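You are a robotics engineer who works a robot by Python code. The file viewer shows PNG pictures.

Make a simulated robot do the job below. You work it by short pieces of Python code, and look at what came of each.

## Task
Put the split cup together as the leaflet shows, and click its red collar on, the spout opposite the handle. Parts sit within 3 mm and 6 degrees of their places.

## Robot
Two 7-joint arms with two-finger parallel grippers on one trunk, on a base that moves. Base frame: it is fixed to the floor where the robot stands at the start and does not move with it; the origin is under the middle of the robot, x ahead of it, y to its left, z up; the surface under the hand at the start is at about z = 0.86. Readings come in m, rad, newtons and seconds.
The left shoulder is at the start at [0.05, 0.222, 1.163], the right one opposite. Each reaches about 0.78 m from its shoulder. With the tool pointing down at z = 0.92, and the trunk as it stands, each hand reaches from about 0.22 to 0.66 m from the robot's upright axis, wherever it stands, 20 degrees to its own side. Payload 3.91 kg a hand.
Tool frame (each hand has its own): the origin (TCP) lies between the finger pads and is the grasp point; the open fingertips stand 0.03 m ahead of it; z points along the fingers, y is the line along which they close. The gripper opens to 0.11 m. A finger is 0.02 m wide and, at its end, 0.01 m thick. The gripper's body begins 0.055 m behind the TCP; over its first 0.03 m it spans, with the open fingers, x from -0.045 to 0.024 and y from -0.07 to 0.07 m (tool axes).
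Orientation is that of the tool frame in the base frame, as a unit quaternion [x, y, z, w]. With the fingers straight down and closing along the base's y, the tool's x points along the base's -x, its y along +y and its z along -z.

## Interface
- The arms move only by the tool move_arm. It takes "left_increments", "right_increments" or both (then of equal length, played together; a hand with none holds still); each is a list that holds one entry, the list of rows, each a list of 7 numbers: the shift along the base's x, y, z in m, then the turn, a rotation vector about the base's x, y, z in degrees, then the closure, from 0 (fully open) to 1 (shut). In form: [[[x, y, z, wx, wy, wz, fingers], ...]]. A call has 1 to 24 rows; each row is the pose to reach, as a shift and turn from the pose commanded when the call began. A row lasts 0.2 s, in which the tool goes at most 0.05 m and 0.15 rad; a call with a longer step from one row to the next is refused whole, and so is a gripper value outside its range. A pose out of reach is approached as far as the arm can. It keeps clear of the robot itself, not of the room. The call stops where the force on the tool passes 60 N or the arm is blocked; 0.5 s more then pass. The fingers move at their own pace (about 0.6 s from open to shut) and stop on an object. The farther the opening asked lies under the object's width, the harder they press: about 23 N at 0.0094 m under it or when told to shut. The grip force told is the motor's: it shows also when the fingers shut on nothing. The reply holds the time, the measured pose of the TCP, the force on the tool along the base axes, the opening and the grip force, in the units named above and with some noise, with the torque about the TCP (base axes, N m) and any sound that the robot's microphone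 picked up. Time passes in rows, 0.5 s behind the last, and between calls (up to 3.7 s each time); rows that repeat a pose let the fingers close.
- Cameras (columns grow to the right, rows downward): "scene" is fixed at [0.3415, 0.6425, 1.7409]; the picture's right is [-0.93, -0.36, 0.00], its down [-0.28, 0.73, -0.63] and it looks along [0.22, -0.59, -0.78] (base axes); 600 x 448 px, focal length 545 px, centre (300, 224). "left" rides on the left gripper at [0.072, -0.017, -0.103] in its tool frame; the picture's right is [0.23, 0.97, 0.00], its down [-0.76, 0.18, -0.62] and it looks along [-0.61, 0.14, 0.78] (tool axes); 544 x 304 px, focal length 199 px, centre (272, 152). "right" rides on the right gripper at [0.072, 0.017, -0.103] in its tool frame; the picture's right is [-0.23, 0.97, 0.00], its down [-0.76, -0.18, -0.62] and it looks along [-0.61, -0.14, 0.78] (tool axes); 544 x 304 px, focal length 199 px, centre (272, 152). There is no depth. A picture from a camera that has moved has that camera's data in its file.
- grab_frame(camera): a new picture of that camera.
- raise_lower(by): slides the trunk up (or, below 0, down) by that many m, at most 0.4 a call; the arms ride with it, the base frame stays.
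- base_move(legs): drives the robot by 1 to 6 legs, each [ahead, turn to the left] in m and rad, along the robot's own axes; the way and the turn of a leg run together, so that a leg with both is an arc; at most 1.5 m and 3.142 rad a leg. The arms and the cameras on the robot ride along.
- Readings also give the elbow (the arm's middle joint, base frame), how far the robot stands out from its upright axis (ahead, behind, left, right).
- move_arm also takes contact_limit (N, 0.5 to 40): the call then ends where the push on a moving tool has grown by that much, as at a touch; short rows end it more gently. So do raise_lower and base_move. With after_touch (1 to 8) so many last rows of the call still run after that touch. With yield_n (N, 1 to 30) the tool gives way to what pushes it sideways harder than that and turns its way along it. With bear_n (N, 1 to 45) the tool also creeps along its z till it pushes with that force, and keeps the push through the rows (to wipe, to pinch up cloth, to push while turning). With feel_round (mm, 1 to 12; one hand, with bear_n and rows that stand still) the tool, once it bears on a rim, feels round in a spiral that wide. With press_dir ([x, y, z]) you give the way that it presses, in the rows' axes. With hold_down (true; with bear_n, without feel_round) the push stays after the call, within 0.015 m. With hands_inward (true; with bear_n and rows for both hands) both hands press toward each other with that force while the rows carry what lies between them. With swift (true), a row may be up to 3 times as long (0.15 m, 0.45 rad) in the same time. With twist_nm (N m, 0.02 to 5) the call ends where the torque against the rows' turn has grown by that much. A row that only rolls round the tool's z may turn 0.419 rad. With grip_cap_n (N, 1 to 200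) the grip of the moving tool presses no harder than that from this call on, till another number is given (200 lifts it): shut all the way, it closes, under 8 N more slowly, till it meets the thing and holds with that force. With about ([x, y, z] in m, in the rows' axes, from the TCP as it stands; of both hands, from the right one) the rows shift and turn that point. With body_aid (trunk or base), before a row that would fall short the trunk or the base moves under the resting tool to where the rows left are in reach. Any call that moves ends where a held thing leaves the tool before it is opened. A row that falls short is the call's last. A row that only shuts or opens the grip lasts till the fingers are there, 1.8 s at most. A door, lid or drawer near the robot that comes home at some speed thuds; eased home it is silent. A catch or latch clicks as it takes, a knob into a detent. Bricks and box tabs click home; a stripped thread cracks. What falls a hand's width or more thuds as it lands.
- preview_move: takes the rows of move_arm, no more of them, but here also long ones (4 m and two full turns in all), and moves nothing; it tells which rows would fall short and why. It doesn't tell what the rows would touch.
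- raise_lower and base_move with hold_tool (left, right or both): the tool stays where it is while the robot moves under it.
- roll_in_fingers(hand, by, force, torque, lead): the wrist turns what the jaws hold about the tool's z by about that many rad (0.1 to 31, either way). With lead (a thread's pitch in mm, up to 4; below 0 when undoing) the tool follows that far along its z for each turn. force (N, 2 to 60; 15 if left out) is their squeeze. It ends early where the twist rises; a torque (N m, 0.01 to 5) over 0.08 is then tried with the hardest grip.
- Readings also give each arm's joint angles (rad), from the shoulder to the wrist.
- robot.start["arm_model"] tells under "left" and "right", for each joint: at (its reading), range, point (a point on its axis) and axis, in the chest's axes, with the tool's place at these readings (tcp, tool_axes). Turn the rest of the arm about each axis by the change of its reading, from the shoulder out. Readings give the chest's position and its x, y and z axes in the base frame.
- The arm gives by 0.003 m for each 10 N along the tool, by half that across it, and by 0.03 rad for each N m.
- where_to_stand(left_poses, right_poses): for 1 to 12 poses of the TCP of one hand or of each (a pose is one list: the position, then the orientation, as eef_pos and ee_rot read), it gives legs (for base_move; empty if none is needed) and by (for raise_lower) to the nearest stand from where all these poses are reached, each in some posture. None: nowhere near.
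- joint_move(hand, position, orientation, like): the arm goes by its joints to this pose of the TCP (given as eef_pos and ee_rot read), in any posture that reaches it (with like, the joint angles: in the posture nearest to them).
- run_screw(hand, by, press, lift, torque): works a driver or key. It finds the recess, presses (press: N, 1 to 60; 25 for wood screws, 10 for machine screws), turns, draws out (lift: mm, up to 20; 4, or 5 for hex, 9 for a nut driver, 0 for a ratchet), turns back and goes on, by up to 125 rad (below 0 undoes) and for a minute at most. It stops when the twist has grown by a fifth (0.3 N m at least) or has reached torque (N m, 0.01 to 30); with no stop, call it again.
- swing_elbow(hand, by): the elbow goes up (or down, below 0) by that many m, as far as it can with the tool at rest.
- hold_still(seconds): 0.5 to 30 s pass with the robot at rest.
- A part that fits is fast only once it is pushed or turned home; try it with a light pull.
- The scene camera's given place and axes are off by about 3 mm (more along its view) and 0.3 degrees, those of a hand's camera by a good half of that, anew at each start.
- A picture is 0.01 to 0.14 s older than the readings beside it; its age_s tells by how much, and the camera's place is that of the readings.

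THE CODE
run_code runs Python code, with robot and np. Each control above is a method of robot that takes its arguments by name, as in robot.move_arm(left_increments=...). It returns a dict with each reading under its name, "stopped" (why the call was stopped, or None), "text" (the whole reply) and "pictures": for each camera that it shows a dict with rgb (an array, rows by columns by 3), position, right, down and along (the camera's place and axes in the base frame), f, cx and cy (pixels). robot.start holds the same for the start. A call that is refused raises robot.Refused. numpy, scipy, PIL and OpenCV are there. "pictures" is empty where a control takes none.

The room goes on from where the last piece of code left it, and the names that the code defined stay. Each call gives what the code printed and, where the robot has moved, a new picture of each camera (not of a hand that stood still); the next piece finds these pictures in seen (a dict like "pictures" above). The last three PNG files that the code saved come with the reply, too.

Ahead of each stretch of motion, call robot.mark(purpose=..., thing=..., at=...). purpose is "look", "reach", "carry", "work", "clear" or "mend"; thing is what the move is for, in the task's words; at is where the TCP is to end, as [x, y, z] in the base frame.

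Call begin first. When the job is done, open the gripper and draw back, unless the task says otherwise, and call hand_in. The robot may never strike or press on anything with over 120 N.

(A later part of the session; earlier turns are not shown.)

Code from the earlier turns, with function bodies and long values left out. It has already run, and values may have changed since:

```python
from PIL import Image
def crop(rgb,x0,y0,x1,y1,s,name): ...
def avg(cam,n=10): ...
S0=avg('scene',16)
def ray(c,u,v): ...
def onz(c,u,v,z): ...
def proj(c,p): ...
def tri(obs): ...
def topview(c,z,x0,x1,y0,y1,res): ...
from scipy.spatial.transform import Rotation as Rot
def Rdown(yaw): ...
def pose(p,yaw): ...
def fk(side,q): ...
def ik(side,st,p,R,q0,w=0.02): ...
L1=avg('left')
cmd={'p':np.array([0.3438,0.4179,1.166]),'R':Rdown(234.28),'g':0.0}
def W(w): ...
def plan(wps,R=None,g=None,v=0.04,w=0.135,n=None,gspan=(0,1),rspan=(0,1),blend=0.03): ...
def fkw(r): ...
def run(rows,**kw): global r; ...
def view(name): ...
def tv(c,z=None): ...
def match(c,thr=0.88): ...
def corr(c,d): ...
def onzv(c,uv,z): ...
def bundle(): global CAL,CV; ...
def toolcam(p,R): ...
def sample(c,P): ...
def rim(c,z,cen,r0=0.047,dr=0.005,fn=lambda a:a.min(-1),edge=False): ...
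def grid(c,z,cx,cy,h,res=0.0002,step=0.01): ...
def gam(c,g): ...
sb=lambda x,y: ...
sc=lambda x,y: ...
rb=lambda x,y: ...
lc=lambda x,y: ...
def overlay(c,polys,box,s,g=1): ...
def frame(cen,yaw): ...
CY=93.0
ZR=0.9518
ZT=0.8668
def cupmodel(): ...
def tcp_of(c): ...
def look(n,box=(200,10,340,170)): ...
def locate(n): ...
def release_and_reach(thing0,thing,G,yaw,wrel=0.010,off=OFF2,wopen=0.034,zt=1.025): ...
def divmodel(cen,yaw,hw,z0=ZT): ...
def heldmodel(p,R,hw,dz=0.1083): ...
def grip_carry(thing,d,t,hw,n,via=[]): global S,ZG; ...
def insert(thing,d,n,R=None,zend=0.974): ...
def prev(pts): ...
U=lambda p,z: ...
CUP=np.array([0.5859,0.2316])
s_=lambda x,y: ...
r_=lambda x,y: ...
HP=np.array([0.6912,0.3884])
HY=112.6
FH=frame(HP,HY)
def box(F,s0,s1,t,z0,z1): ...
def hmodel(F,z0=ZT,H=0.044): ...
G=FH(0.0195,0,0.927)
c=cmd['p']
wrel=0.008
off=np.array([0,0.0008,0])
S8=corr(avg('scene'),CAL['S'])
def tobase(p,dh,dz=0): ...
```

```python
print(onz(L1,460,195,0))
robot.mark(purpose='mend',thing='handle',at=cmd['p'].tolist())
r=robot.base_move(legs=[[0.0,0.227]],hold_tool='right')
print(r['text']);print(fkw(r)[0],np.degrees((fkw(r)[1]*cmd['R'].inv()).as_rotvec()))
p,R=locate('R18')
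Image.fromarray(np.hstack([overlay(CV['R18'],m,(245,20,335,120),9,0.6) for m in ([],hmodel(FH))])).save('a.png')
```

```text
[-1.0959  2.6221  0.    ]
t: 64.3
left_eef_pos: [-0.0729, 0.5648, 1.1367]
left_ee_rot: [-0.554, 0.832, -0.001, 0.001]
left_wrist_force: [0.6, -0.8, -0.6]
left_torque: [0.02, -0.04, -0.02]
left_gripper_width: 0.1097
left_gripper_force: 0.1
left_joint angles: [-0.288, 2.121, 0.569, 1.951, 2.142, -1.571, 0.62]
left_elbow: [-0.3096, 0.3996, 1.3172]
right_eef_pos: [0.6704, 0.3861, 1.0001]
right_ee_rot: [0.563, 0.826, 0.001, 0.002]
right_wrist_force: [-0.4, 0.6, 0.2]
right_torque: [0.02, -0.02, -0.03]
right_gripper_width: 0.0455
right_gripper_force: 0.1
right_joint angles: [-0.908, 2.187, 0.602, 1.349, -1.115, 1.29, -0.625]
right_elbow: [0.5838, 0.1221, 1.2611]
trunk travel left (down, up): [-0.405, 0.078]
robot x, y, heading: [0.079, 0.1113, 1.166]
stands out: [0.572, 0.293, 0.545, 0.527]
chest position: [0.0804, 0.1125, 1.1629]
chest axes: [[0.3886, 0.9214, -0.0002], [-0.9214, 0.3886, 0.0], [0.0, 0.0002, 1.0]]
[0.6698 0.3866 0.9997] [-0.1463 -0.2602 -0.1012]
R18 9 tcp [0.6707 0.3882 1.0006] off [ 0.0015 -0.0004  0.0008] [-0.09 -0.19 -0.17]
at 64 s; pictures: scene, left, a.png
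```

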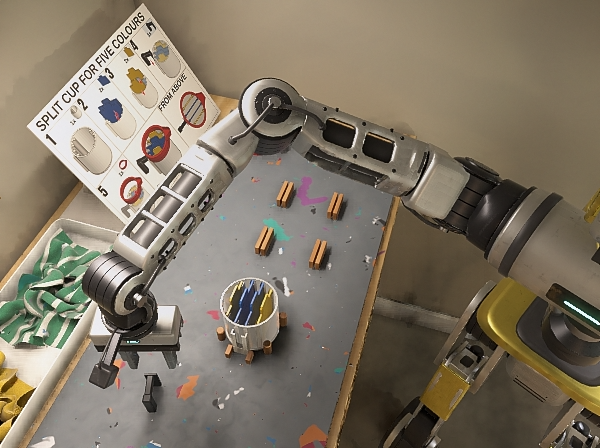

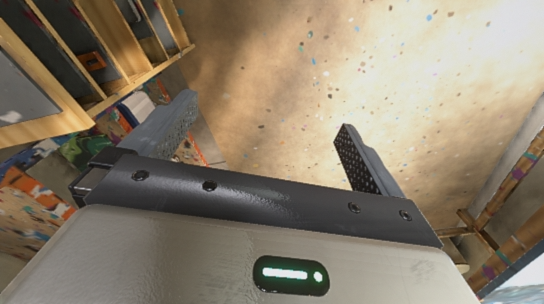

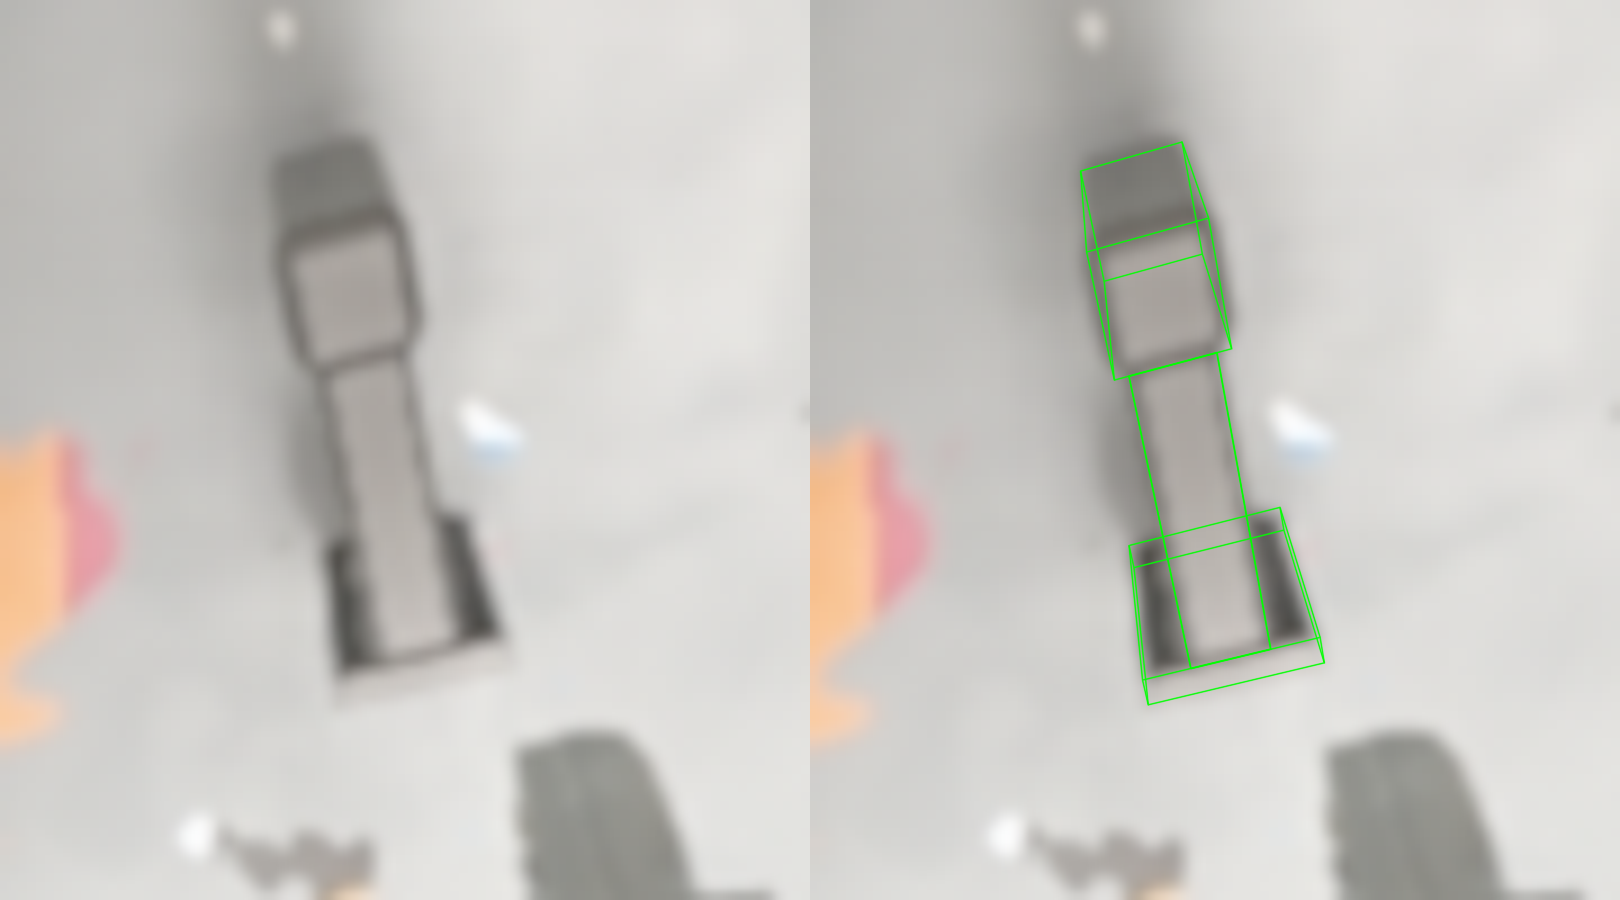

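```python
def go(rows,**kw):
    pv=robot.preview_move(right_increments=[rows])['text']
    if not pv.startswith('every'): raise RuntimeError(pv)
    return run(rows,**kw)
cmd['p']=np.array([0.6706,0.3874,1.0002]);cmd['R']=Rot.from_rotvec(np.radians([-0.1,-0.1,0]))*Rdown(111.4)
G=FH(0.0195,0,0.926)
robot.mark(purpose='reach',thing='handle',at=G.tolist())
go(plan([U(G-off,0.965),G-off],Rdown(HY),W(0.036),v=0.025,rspan=(0,0.6)))
p,R=locate('R19');print(G)
Image.fromarray(np.hstack([overlay(CV['R19'],m,(220,50,320,170),8,0.6) for m in ([],hmodel(FH))])).save('a.png')
```

```text
rows 5 t 65.7 stopped None 
 cmd [0.6837 0.4056 0.926 ] meas [0.6822, 0.4027, 0.9249] fk [0.6821 0.4039 0.9253] 
 rot err [-0.03  0.16  0.15] [0.04 0.24 0.2 ] F [-0.5, -0.1, 0.3] T [0.0, 0.02, -0.05] w 0.0364 0.1 
 q [-1.129, 2.279, 0.572, 1.203, -1.014, 1.11, -0.737] elbow [0.5807, 0.161, 1.2332] chest [0.0804, 0.1123, 1.1631]
 >> right joints allow a turn about the tool's z of: [4.014, -2.269]
R19 5 tcp [0.6832 0.4052 0.9252] off [-0.0005 -0.0004 -0.0008] [0.03 0.13 0.16]
[0.6837 0.4064 0.926 ]
at 66 s; pictures: scene, right, a.png
```

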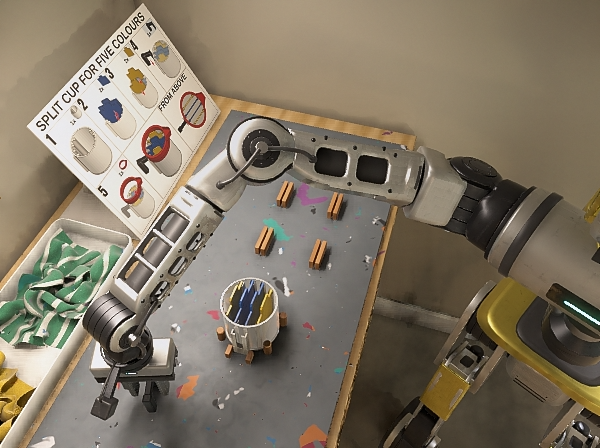

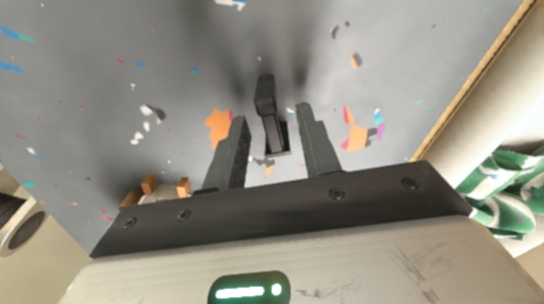

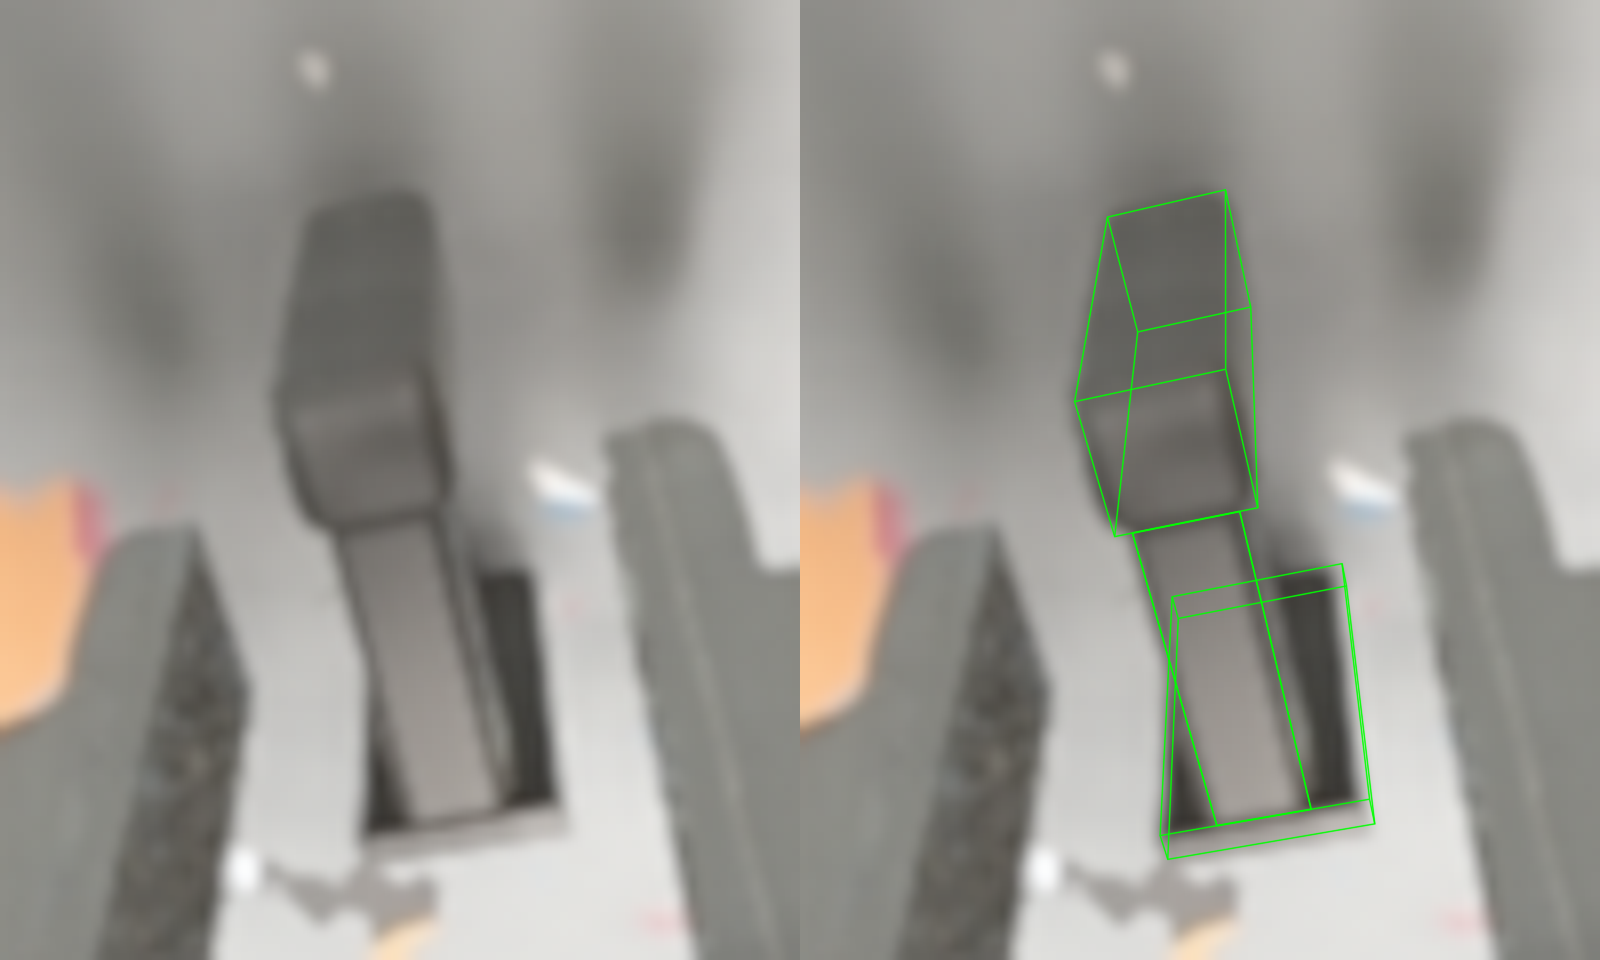

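```python
HP2=FH(-0.0004,-0.0002,0)[:2];FH=frame(HP2,112.4)
g=cmd['p']+[-0.0004,0.001,0]
robot.mark(purpose='reach',thing='handle',at=g.tolist())
rows=plan([g],None,W(0.016),n=2);rows+=[rows[-1][:6]+[1.0]]
run(rows);ZG=fkw(r)[0][2]
pg,Rg=locate('R20')
Image.fromarray(np.hstack([overlay(CV['R20'],m,(220,50,320,170),8,0.6) for m in ([],hmodel(FH))])).save('a.png')
held=[Rg.inv().apply(np.array(q)-pg) for q in hmodel(FH)];hb=Rg.inv().apply(FH(0,0,ZT)-pg);print('plate bottom in tool',hb)
CUP=np.array([0.5857,0.2313]);FC=frame(CUP,CY)
assert r['right_gripper_force']>10 and r['right_gripper_width']>0.004
T=FC(0.0507+0.004,0,0.941)-Rdown(CY).apply(hb)
robot.mark(purpose='carry',thing='handle',at=T.tolist())
go(plan([g+[0,0,0.05],T+[0.004,0.03,0.012],T],Rdown(CY),v=0.03,blend=0.04,rspan=(0.15,0.85)))
p,R=locate('R21');hm=[R.apply(q)+p for q in held]
S=corr(avg('scene'),CAL['S']);print('cup',rim(CV['R21'],ZR,CUP),rim(S,ZR,CUP),'slot',FC(0.0507,0,0),'bottom',p+R.apply(hb))
railm=lambda F:[[F(0.047,t*0.011,0.932),F(0.0535,t*0.011,0.932),F(0.0535,t*0.0058,0.932),F(0.0565,t*0.0058,0.932),F(0.0565,t*0.0135,0.932),F(0.047,t*0.0135,0.932)] for t in (-1,1)]
Image.fromarray(np.hstack([overlay(CV['R21'],m,(210,50,340,180),6) for m in ([],hm+railm(FC))])).save('b.png')
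Image.fromarray(np.hstack([overlay(S,m,(195,280,285,390),8) for m in ([],hm+railm(FC))])).save('c.png')
```

```text
rows 3 t 67.1 stopped None 
 cmd [0.6833 0.4066 0.926 ] meas [0.6823, 0.4051, 0.9262] fk [0.6828 0.4056 0.9258] 
 rot err [-0.03  0.16  0.15] [-0.    0.08  0.28] F [0.6, 0.5, 0.5] T [0.02, 0.0, -0.02] w 0.009 23.3 
 q [-1.133, 2.285, 0.574, 1.194, -1.012, 1.112, -0.74] elbow [0.5783, 0.1627, 1.2345] chest [0.0804, 0.1123, 1.1631]
 >> right joints allow a turn about the tool's z of: [4.014, -2.269]
R20 8 tcp [0.6839 0.4072 0.9259] off [ 0.0006  0.0006 -0.0001] [0.08 0.07 0.29]
plate bottom in tool [-0.0207 -0.0008  0.0591]
rows 9 t 69.3 stopped None 
 cmd [0.5826 0.3066 1.0001] meas [0.5805, 0.3045, 0.9999] fk [0.5814 0.3048 1.001 ] 
 rot err [-0.08  0.08  0.16] [-0.15 -0.04  0.17] F [0.0, 0.3, -0.6] T [0.0, 0.01, -0.01] w 0.009 23.3 
 q [-0.401, 1.99, 0.243, 1.946, -1.269, 1.267, 0.009] elbow [0.5789, 0.0296, 1.2704] chest [0.0811, 0.1117, 1.1642]
 >> right joints allow a turn about the tool's z of: [3.316, -2.967]
R21 7 tcp [0.5819 0.3068 1.0006] off [-0.0006  0.0002  0.0005] [-0.15  0.03  0.08]
cup (array([0.5811, 0.2292, 0.0516]), np.float64(0.00064)) (array([0.5852, 0.2311, 0.0462]), np.float64(0.0004)) slot [0.583  0.2819 0.    ] bottom [0.5822 0.286  0.9416]
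at 69 s; pictures: scene, right, a.png, b.png, c.png
```

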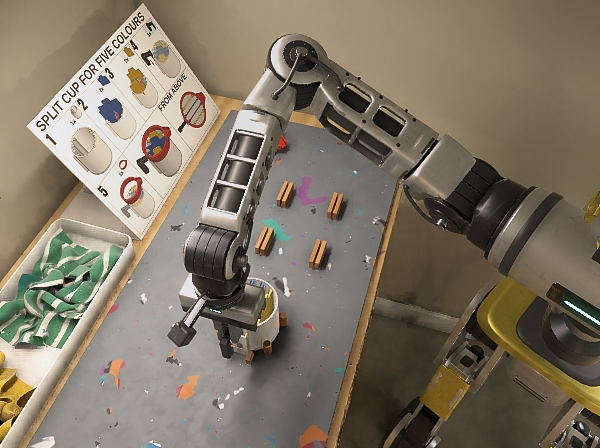

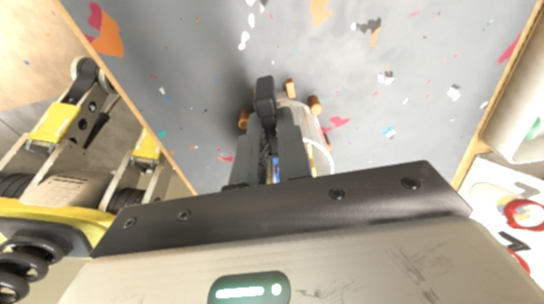

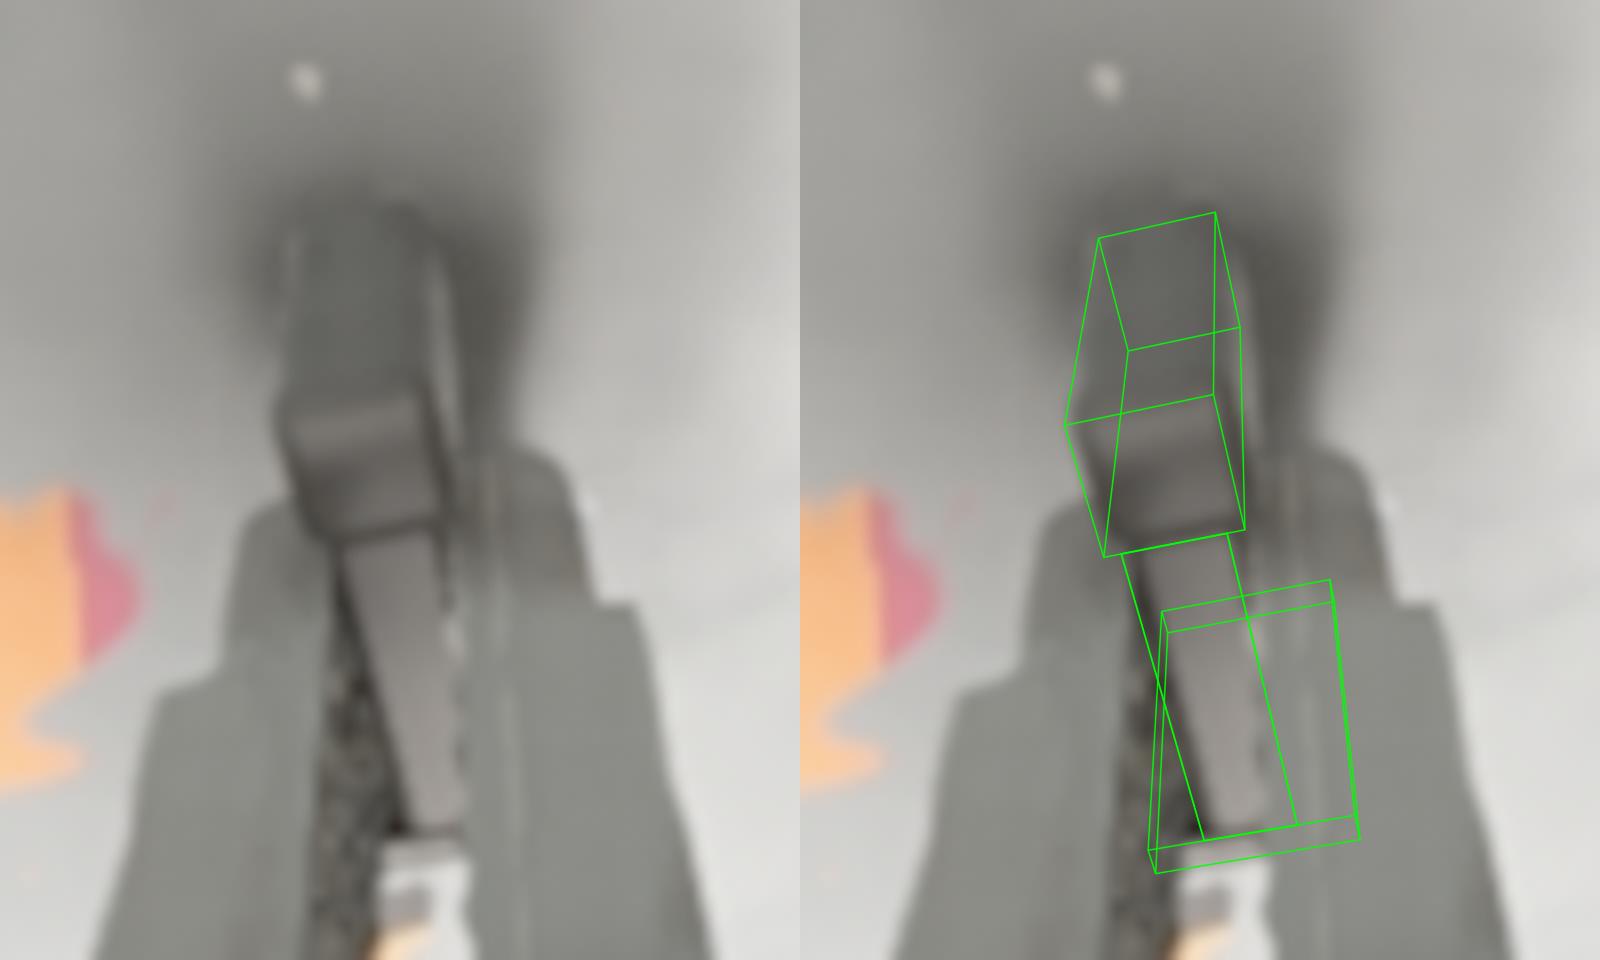

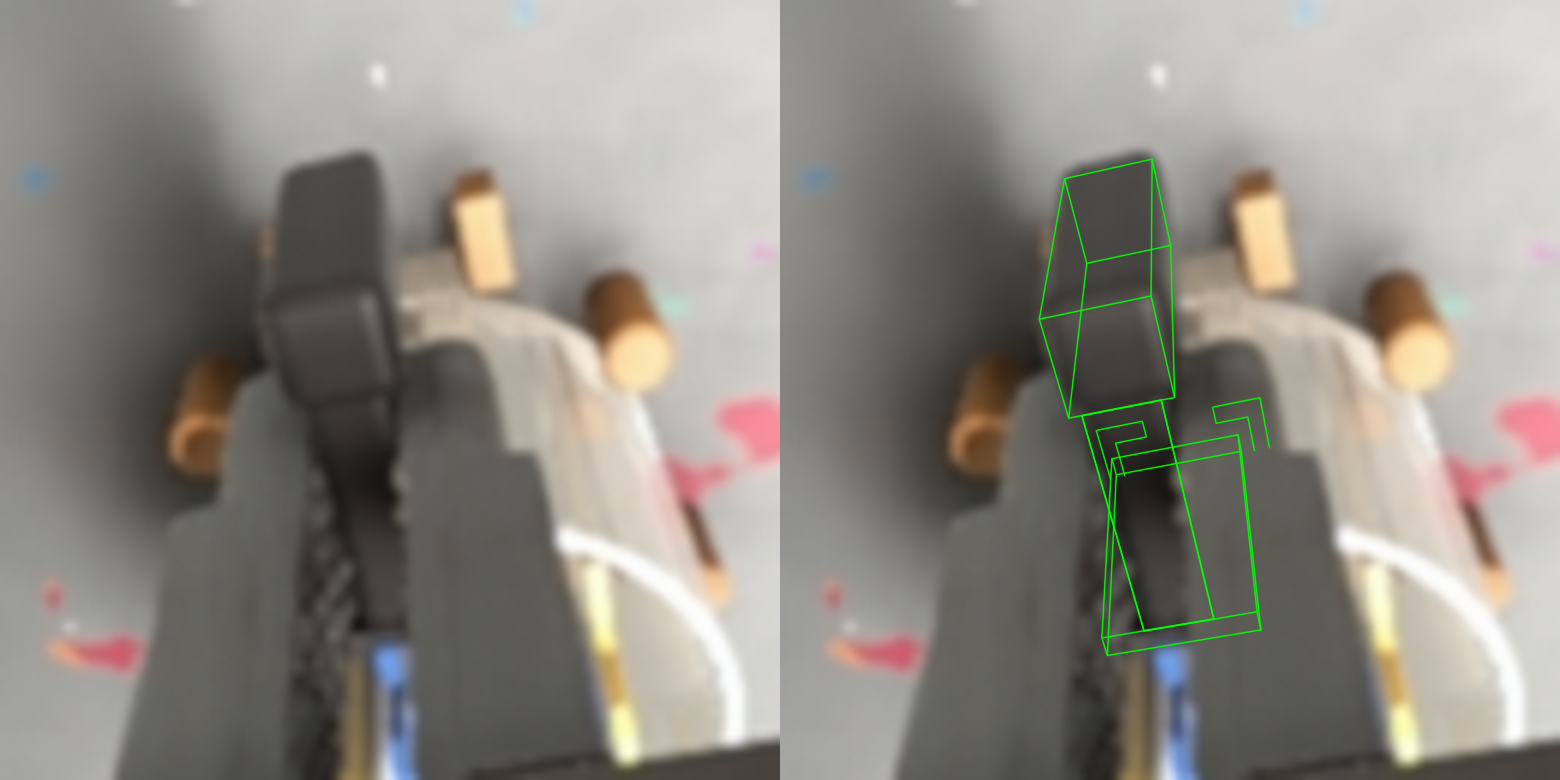

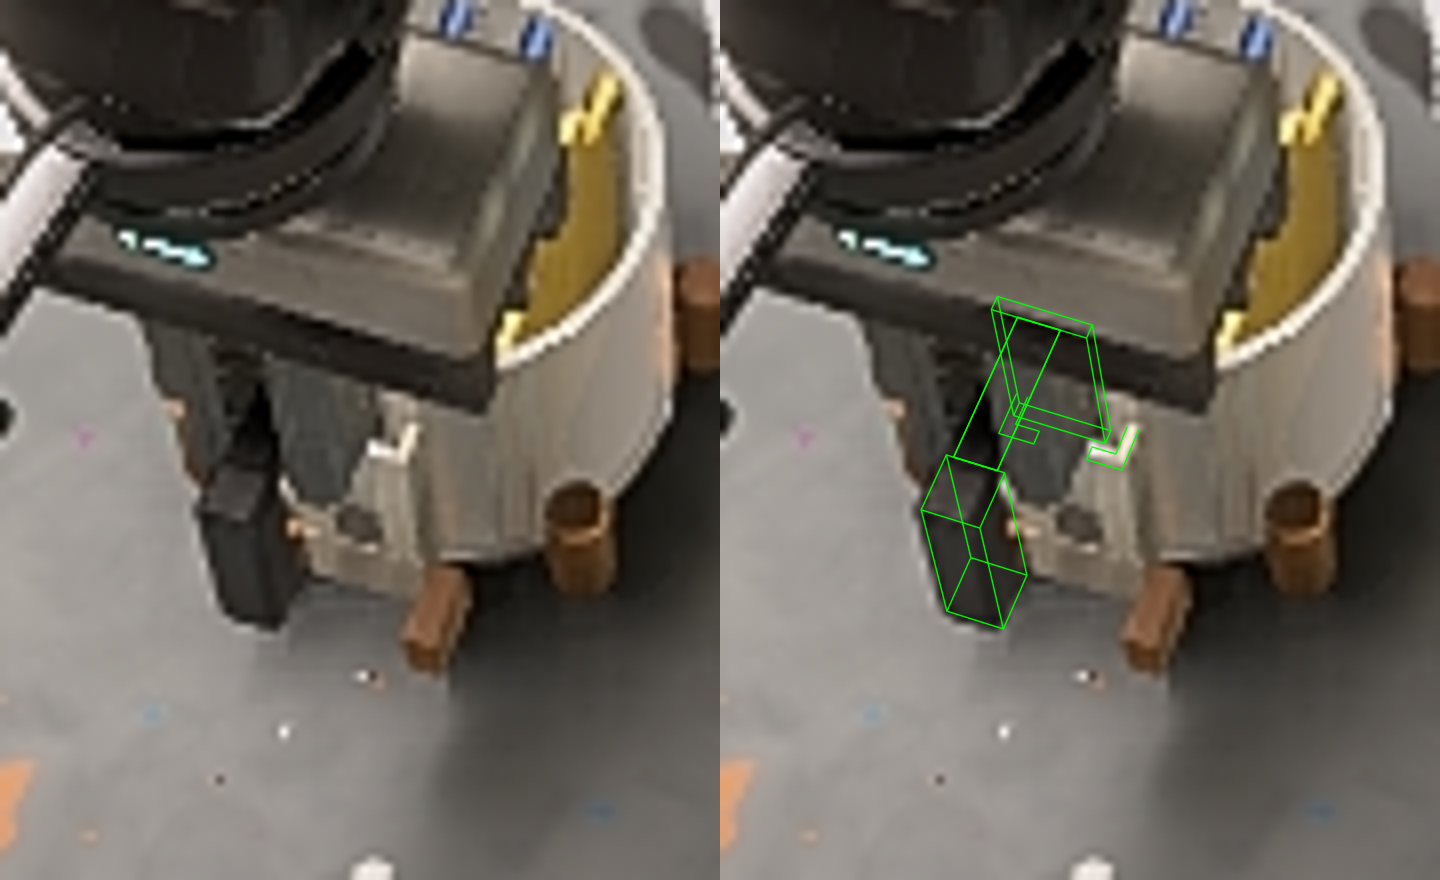

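```python
a=cmd['p']+[-0.0003,-0.0046,-0.003];b=a.copy();b[2]=0.938
robot.mark(purpose='carry',thing='handle',at=[b[0],b[1],0.946])
d=a-cmd['p']
rows=[[d[0],d[1],float(z),0,0,0,1.0] for z in [-0.002,-0.005,-0.008,-0.012,-0.02,-0.03,-0.04,-0.05,b[2]-cmd['p'][2]]]
go(rows,contact_limit=6)
if r['stopped']:cmd['p']=np.array([b[0],b[1],fkw(r)[0][2]])
p,R=locate('R22');hm=[R.apply(q)+p for q in held];print('bottom',p+R.apply(hb))
S=corr(avg('scene'),CAL['S'])
Image.fromarray(np.hstack([overlay(CV['R22'],m,(210,50,340,180),6) for m in ([],hm+railm(FC))])).save('b.png')
Image.fromarray(np.hstack([overlay(S,m,(195,280,285,390),8) for m in ([],hm+railm(FC))])).save('c.png')
```

```text
rows 9 t 70.8 stopped stopped in row 5 (right hand): the force on the tool changed by as much as was asked; the commanded pose now lies on the row's line, as far along as the tool got 
 cmd [0.5823 0.302  0.938 ] meas [0.5806, 0.3004, 0.9905] fk [0.5817 0.3009 0.9916] 
 rot err [-0.25  0.07  0.08] [-0.16  0.    0.2 ] F [-0.1, -0.6, 0.9] T [-0.04, 0.0, 0.0] w 0.009 22.7 
 q [-0.403, 1.974, 0.223, 1.957, -1.292, 1.251, 0.012] elbow [0.581, 0.0265, 1.2669] chest [0.0811, 0.1116, 1.1642]
 >> right joints allow a turn about the tool's z of: [3.316, -2.967]
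 >> stopped in row 5 (right hand): the force on the tool changed by as much as was asked; the commanded pose now lies on the row's line, as far along as the tool got
R22 6 tcp [0.5821 0.3026 0.9918] off [-0.0001  0.0007  0.0002] [-0.14 -0.04  0.16]
bottom [0.5825 0.2818 0.9328]
at 71 s; pictures: scene, right, b.png, c.png
```

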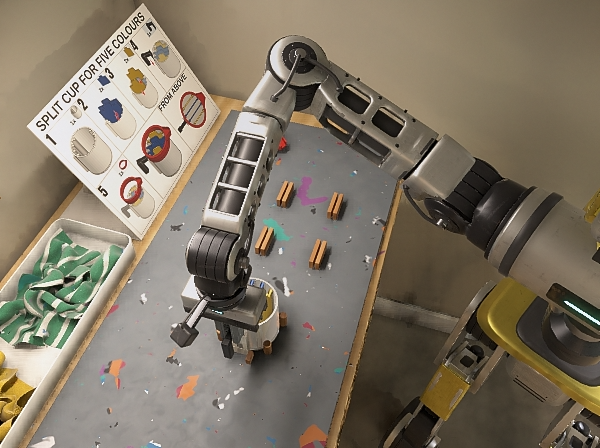

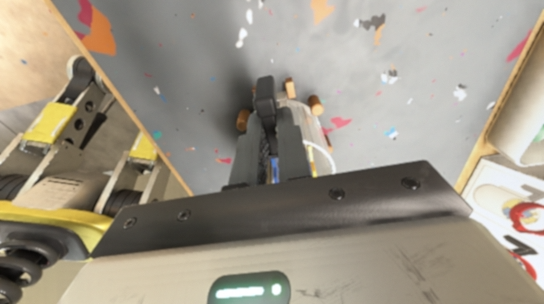

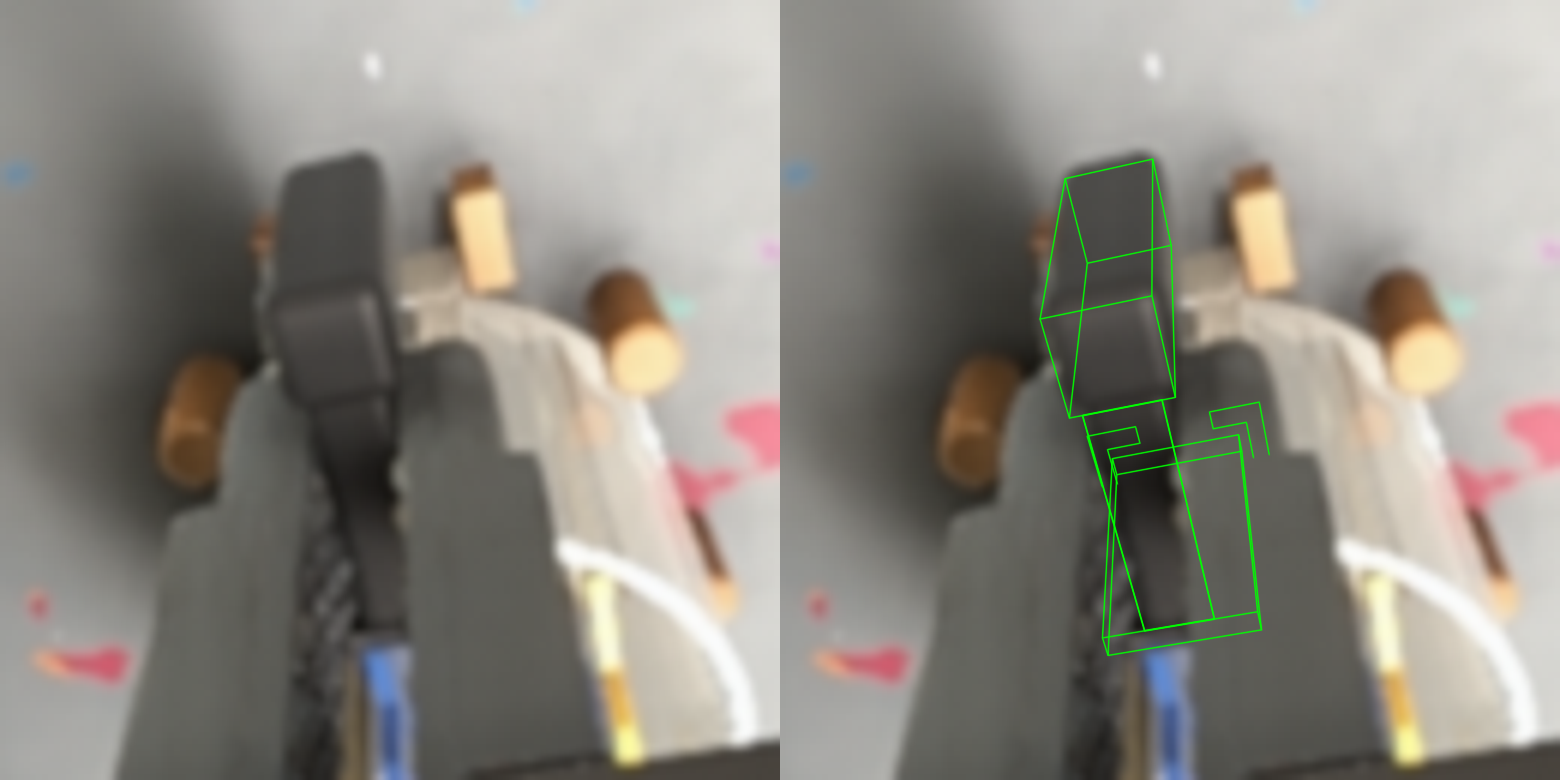

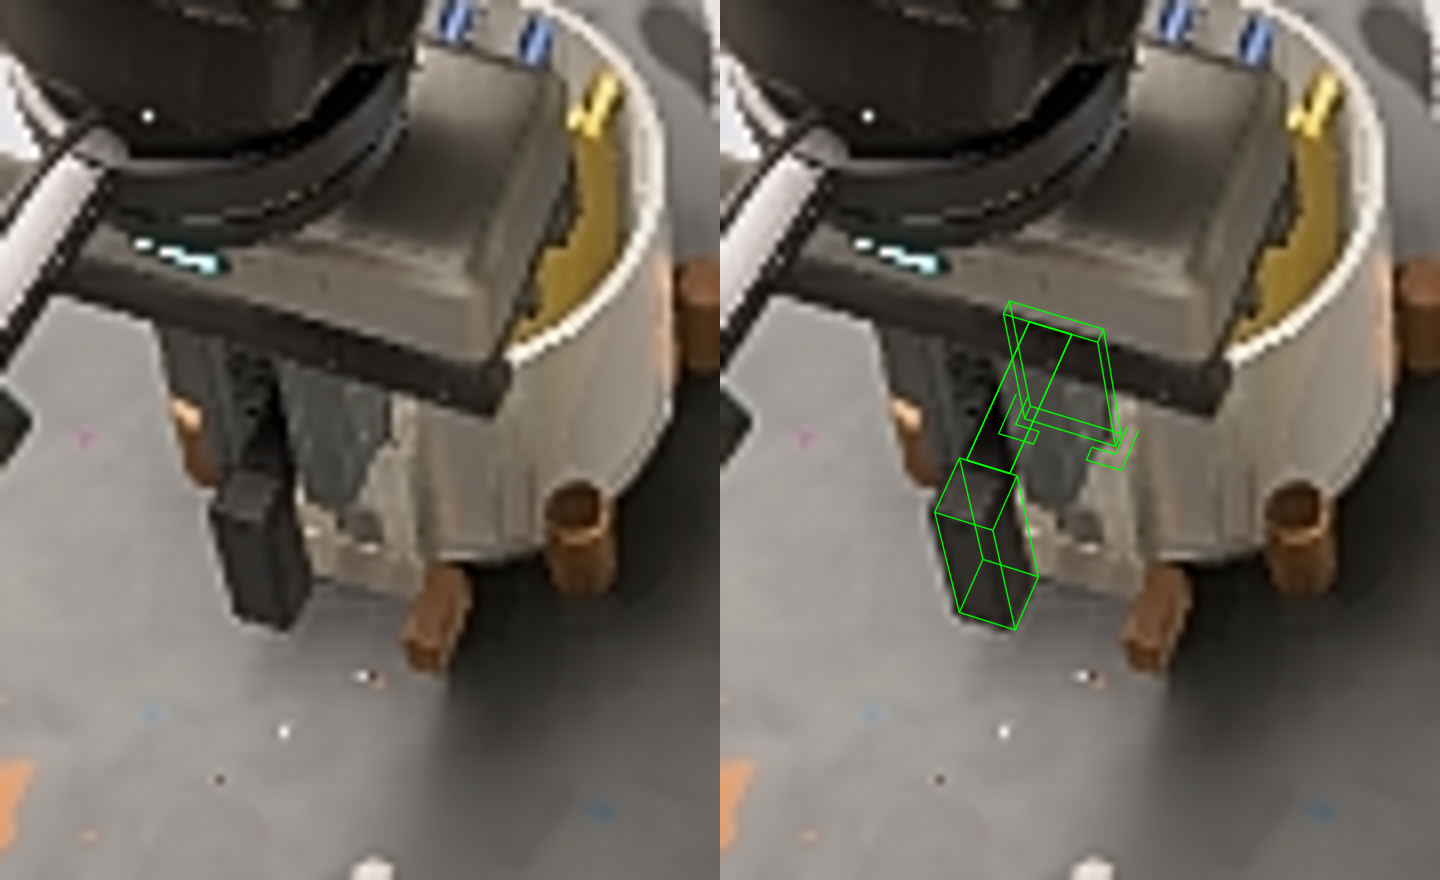

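```python
d=np.array([-0.0005,-0.0013,0]);b=cmd['p']+d;b[2]=0.938
robot.mark(purpose='mend',thing='handle',at=[b[0],b[1],0.946])
rows=[[d[0]*.3,d[1]*.3,0.002,0,0,0,1.0]]+[[d[0],d[1],float(z),0,0,0,1.0] for z in [0.002,0.0,-0.003,-0.008,-0.02,-0.03,-0.04,b[2]-cmd['p'][2]]]
go(rows,contact_limit=7)
if r['stopped']:cmd['p']=np.array([b[0],b[1],fkw(r)[0][2]])
def hlook(n):
    global p,R,S
    p,R=locate(n);hm=[R.apply(q)+p for q in held];print('bottom',p+R.apply(hb))
    S=corr(avg('scene'),CAL['S'])
    Image.fromarray(np.hstack([overlay(CV[n],m,(210,50,340,180),6) for m in ([],hm+railm(FC))])).save('b.png')
    Image.fromarray(np.hstack([overlay(S,m,(195,280,285,390),8) for m in ([],hm+railm(FC))])).save('c.png')
hlook('R23')
```

```text
rows 9 t 74.1 stopped stopped in row 9 (right hand): the force on the tool changed by as much as was asked; the commanded pose now lies on the row's line, as far along as the tool got 
 cmd [0.5818 0.3007 0.938 ] meas [0.5805, 0.2993, 0.9474] fk [0.5815 0.3002 0.9477] 
 rot err [-0.25  0.07  0.08] [-0.17 -0.01  0.12] F [-0.2, 0.3, 0.7] T [0.0, 0.01, -0.01] w 0.009 23.3 
 q [-0.536, 1.979, 0.215, 1.957, -1.356, 1.124, 0.037] elbow [0.5864, 0.0419, 1.2586] chest [0.0809, 0.1117, 1.1641]
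 >> right joints allow a turn about the tool's z of: [3.316, -2.967]
 >> stopped in row 9 (right hand): the force on the tool changed by as much as was asked; the commanded pose now lies on the row's line, as far along as the tool got
R23 4 tcp [0.5815 0.3016 0.9482] off [-0.0003  0.0009  0.0005] [-0.11 -0.07  0.22]
bottom [0.5819 0.2808 0.8891]
at 74 s; pictures: scene, right, b.png, c.png
```

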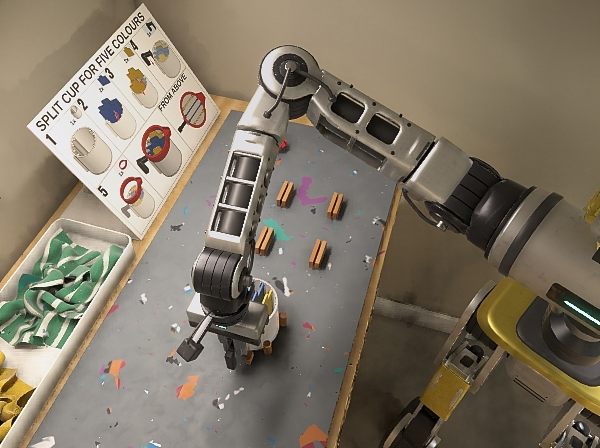

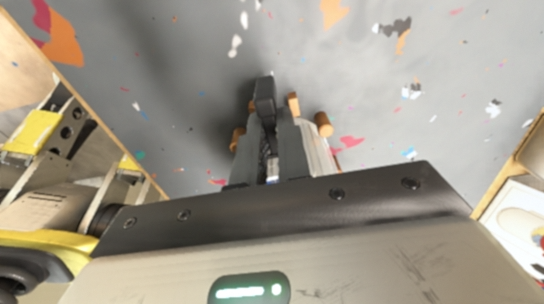

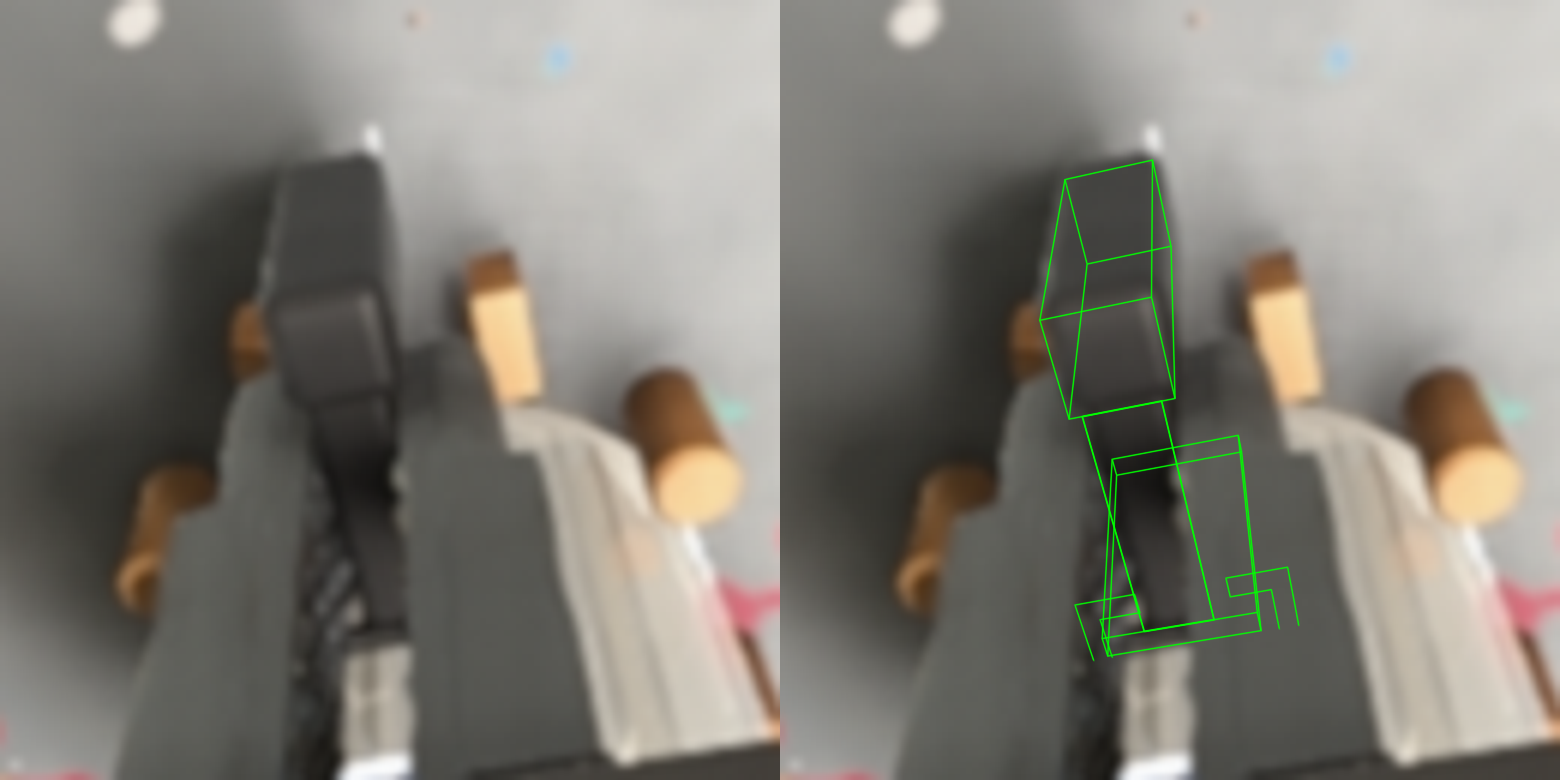

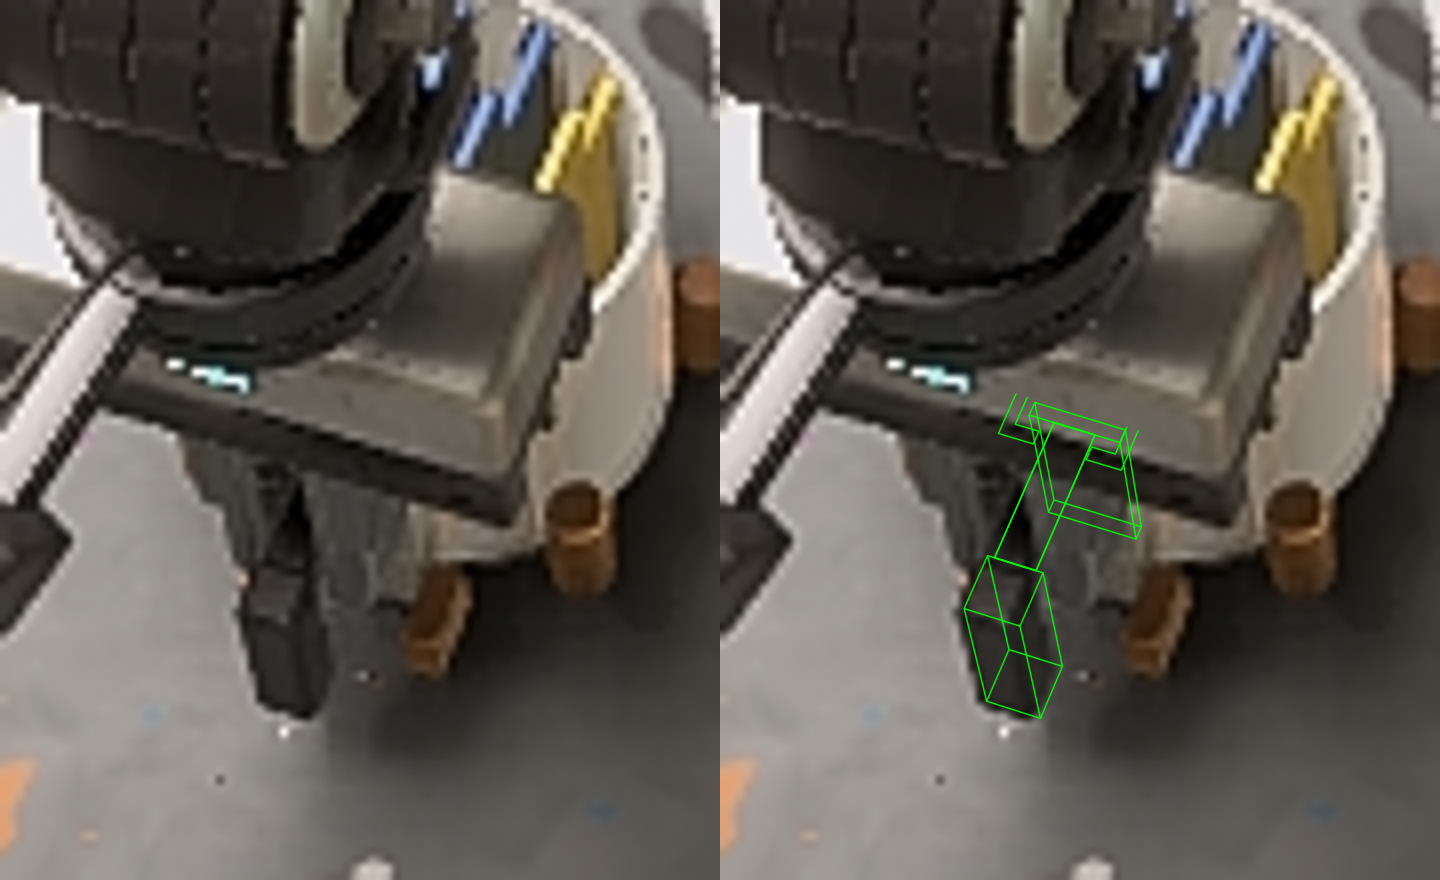

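```python
o,d=ray(CV['S0'],212+378/14,272+1066/14);print('stop',o+d*(0.2885-o[1])/d[1])
red=lambda a:(a[...,0]-0.5*(a[...,1]+a[...,2]))/(a.sum(-1)+30)*300
def circ(cen,rad,z):
    t=np.radians(np.arange(0,361,5));return np.stack([cen[0]+rad*np.cos(t),cen[1]+rad*np.sin(t),np.full_like(t,z)],1)
crop(S0['rgb'],230,112,296,164,18,'a.png')
A=overlay(CV['R14'],[],(405,115,525,205),8);B=overlay(CV['L0'],[],(0,140,66,195),720/55)
Image.fromarray(np.hstack([A[:719],B[:719]])).save('b.png')
Image.fromarray(np.vstack([np.hstack([grid(CV[n],0.888,0.762,-0.213,0.075,0.00025) for n in ns]) for ns in (('S0','R14'),('L0','R8'))])).save('c.png')
```

```text
stop [0.5836 0.2885 0.8906]
at 74 s; pictures: a.png, b.png, c.png
```

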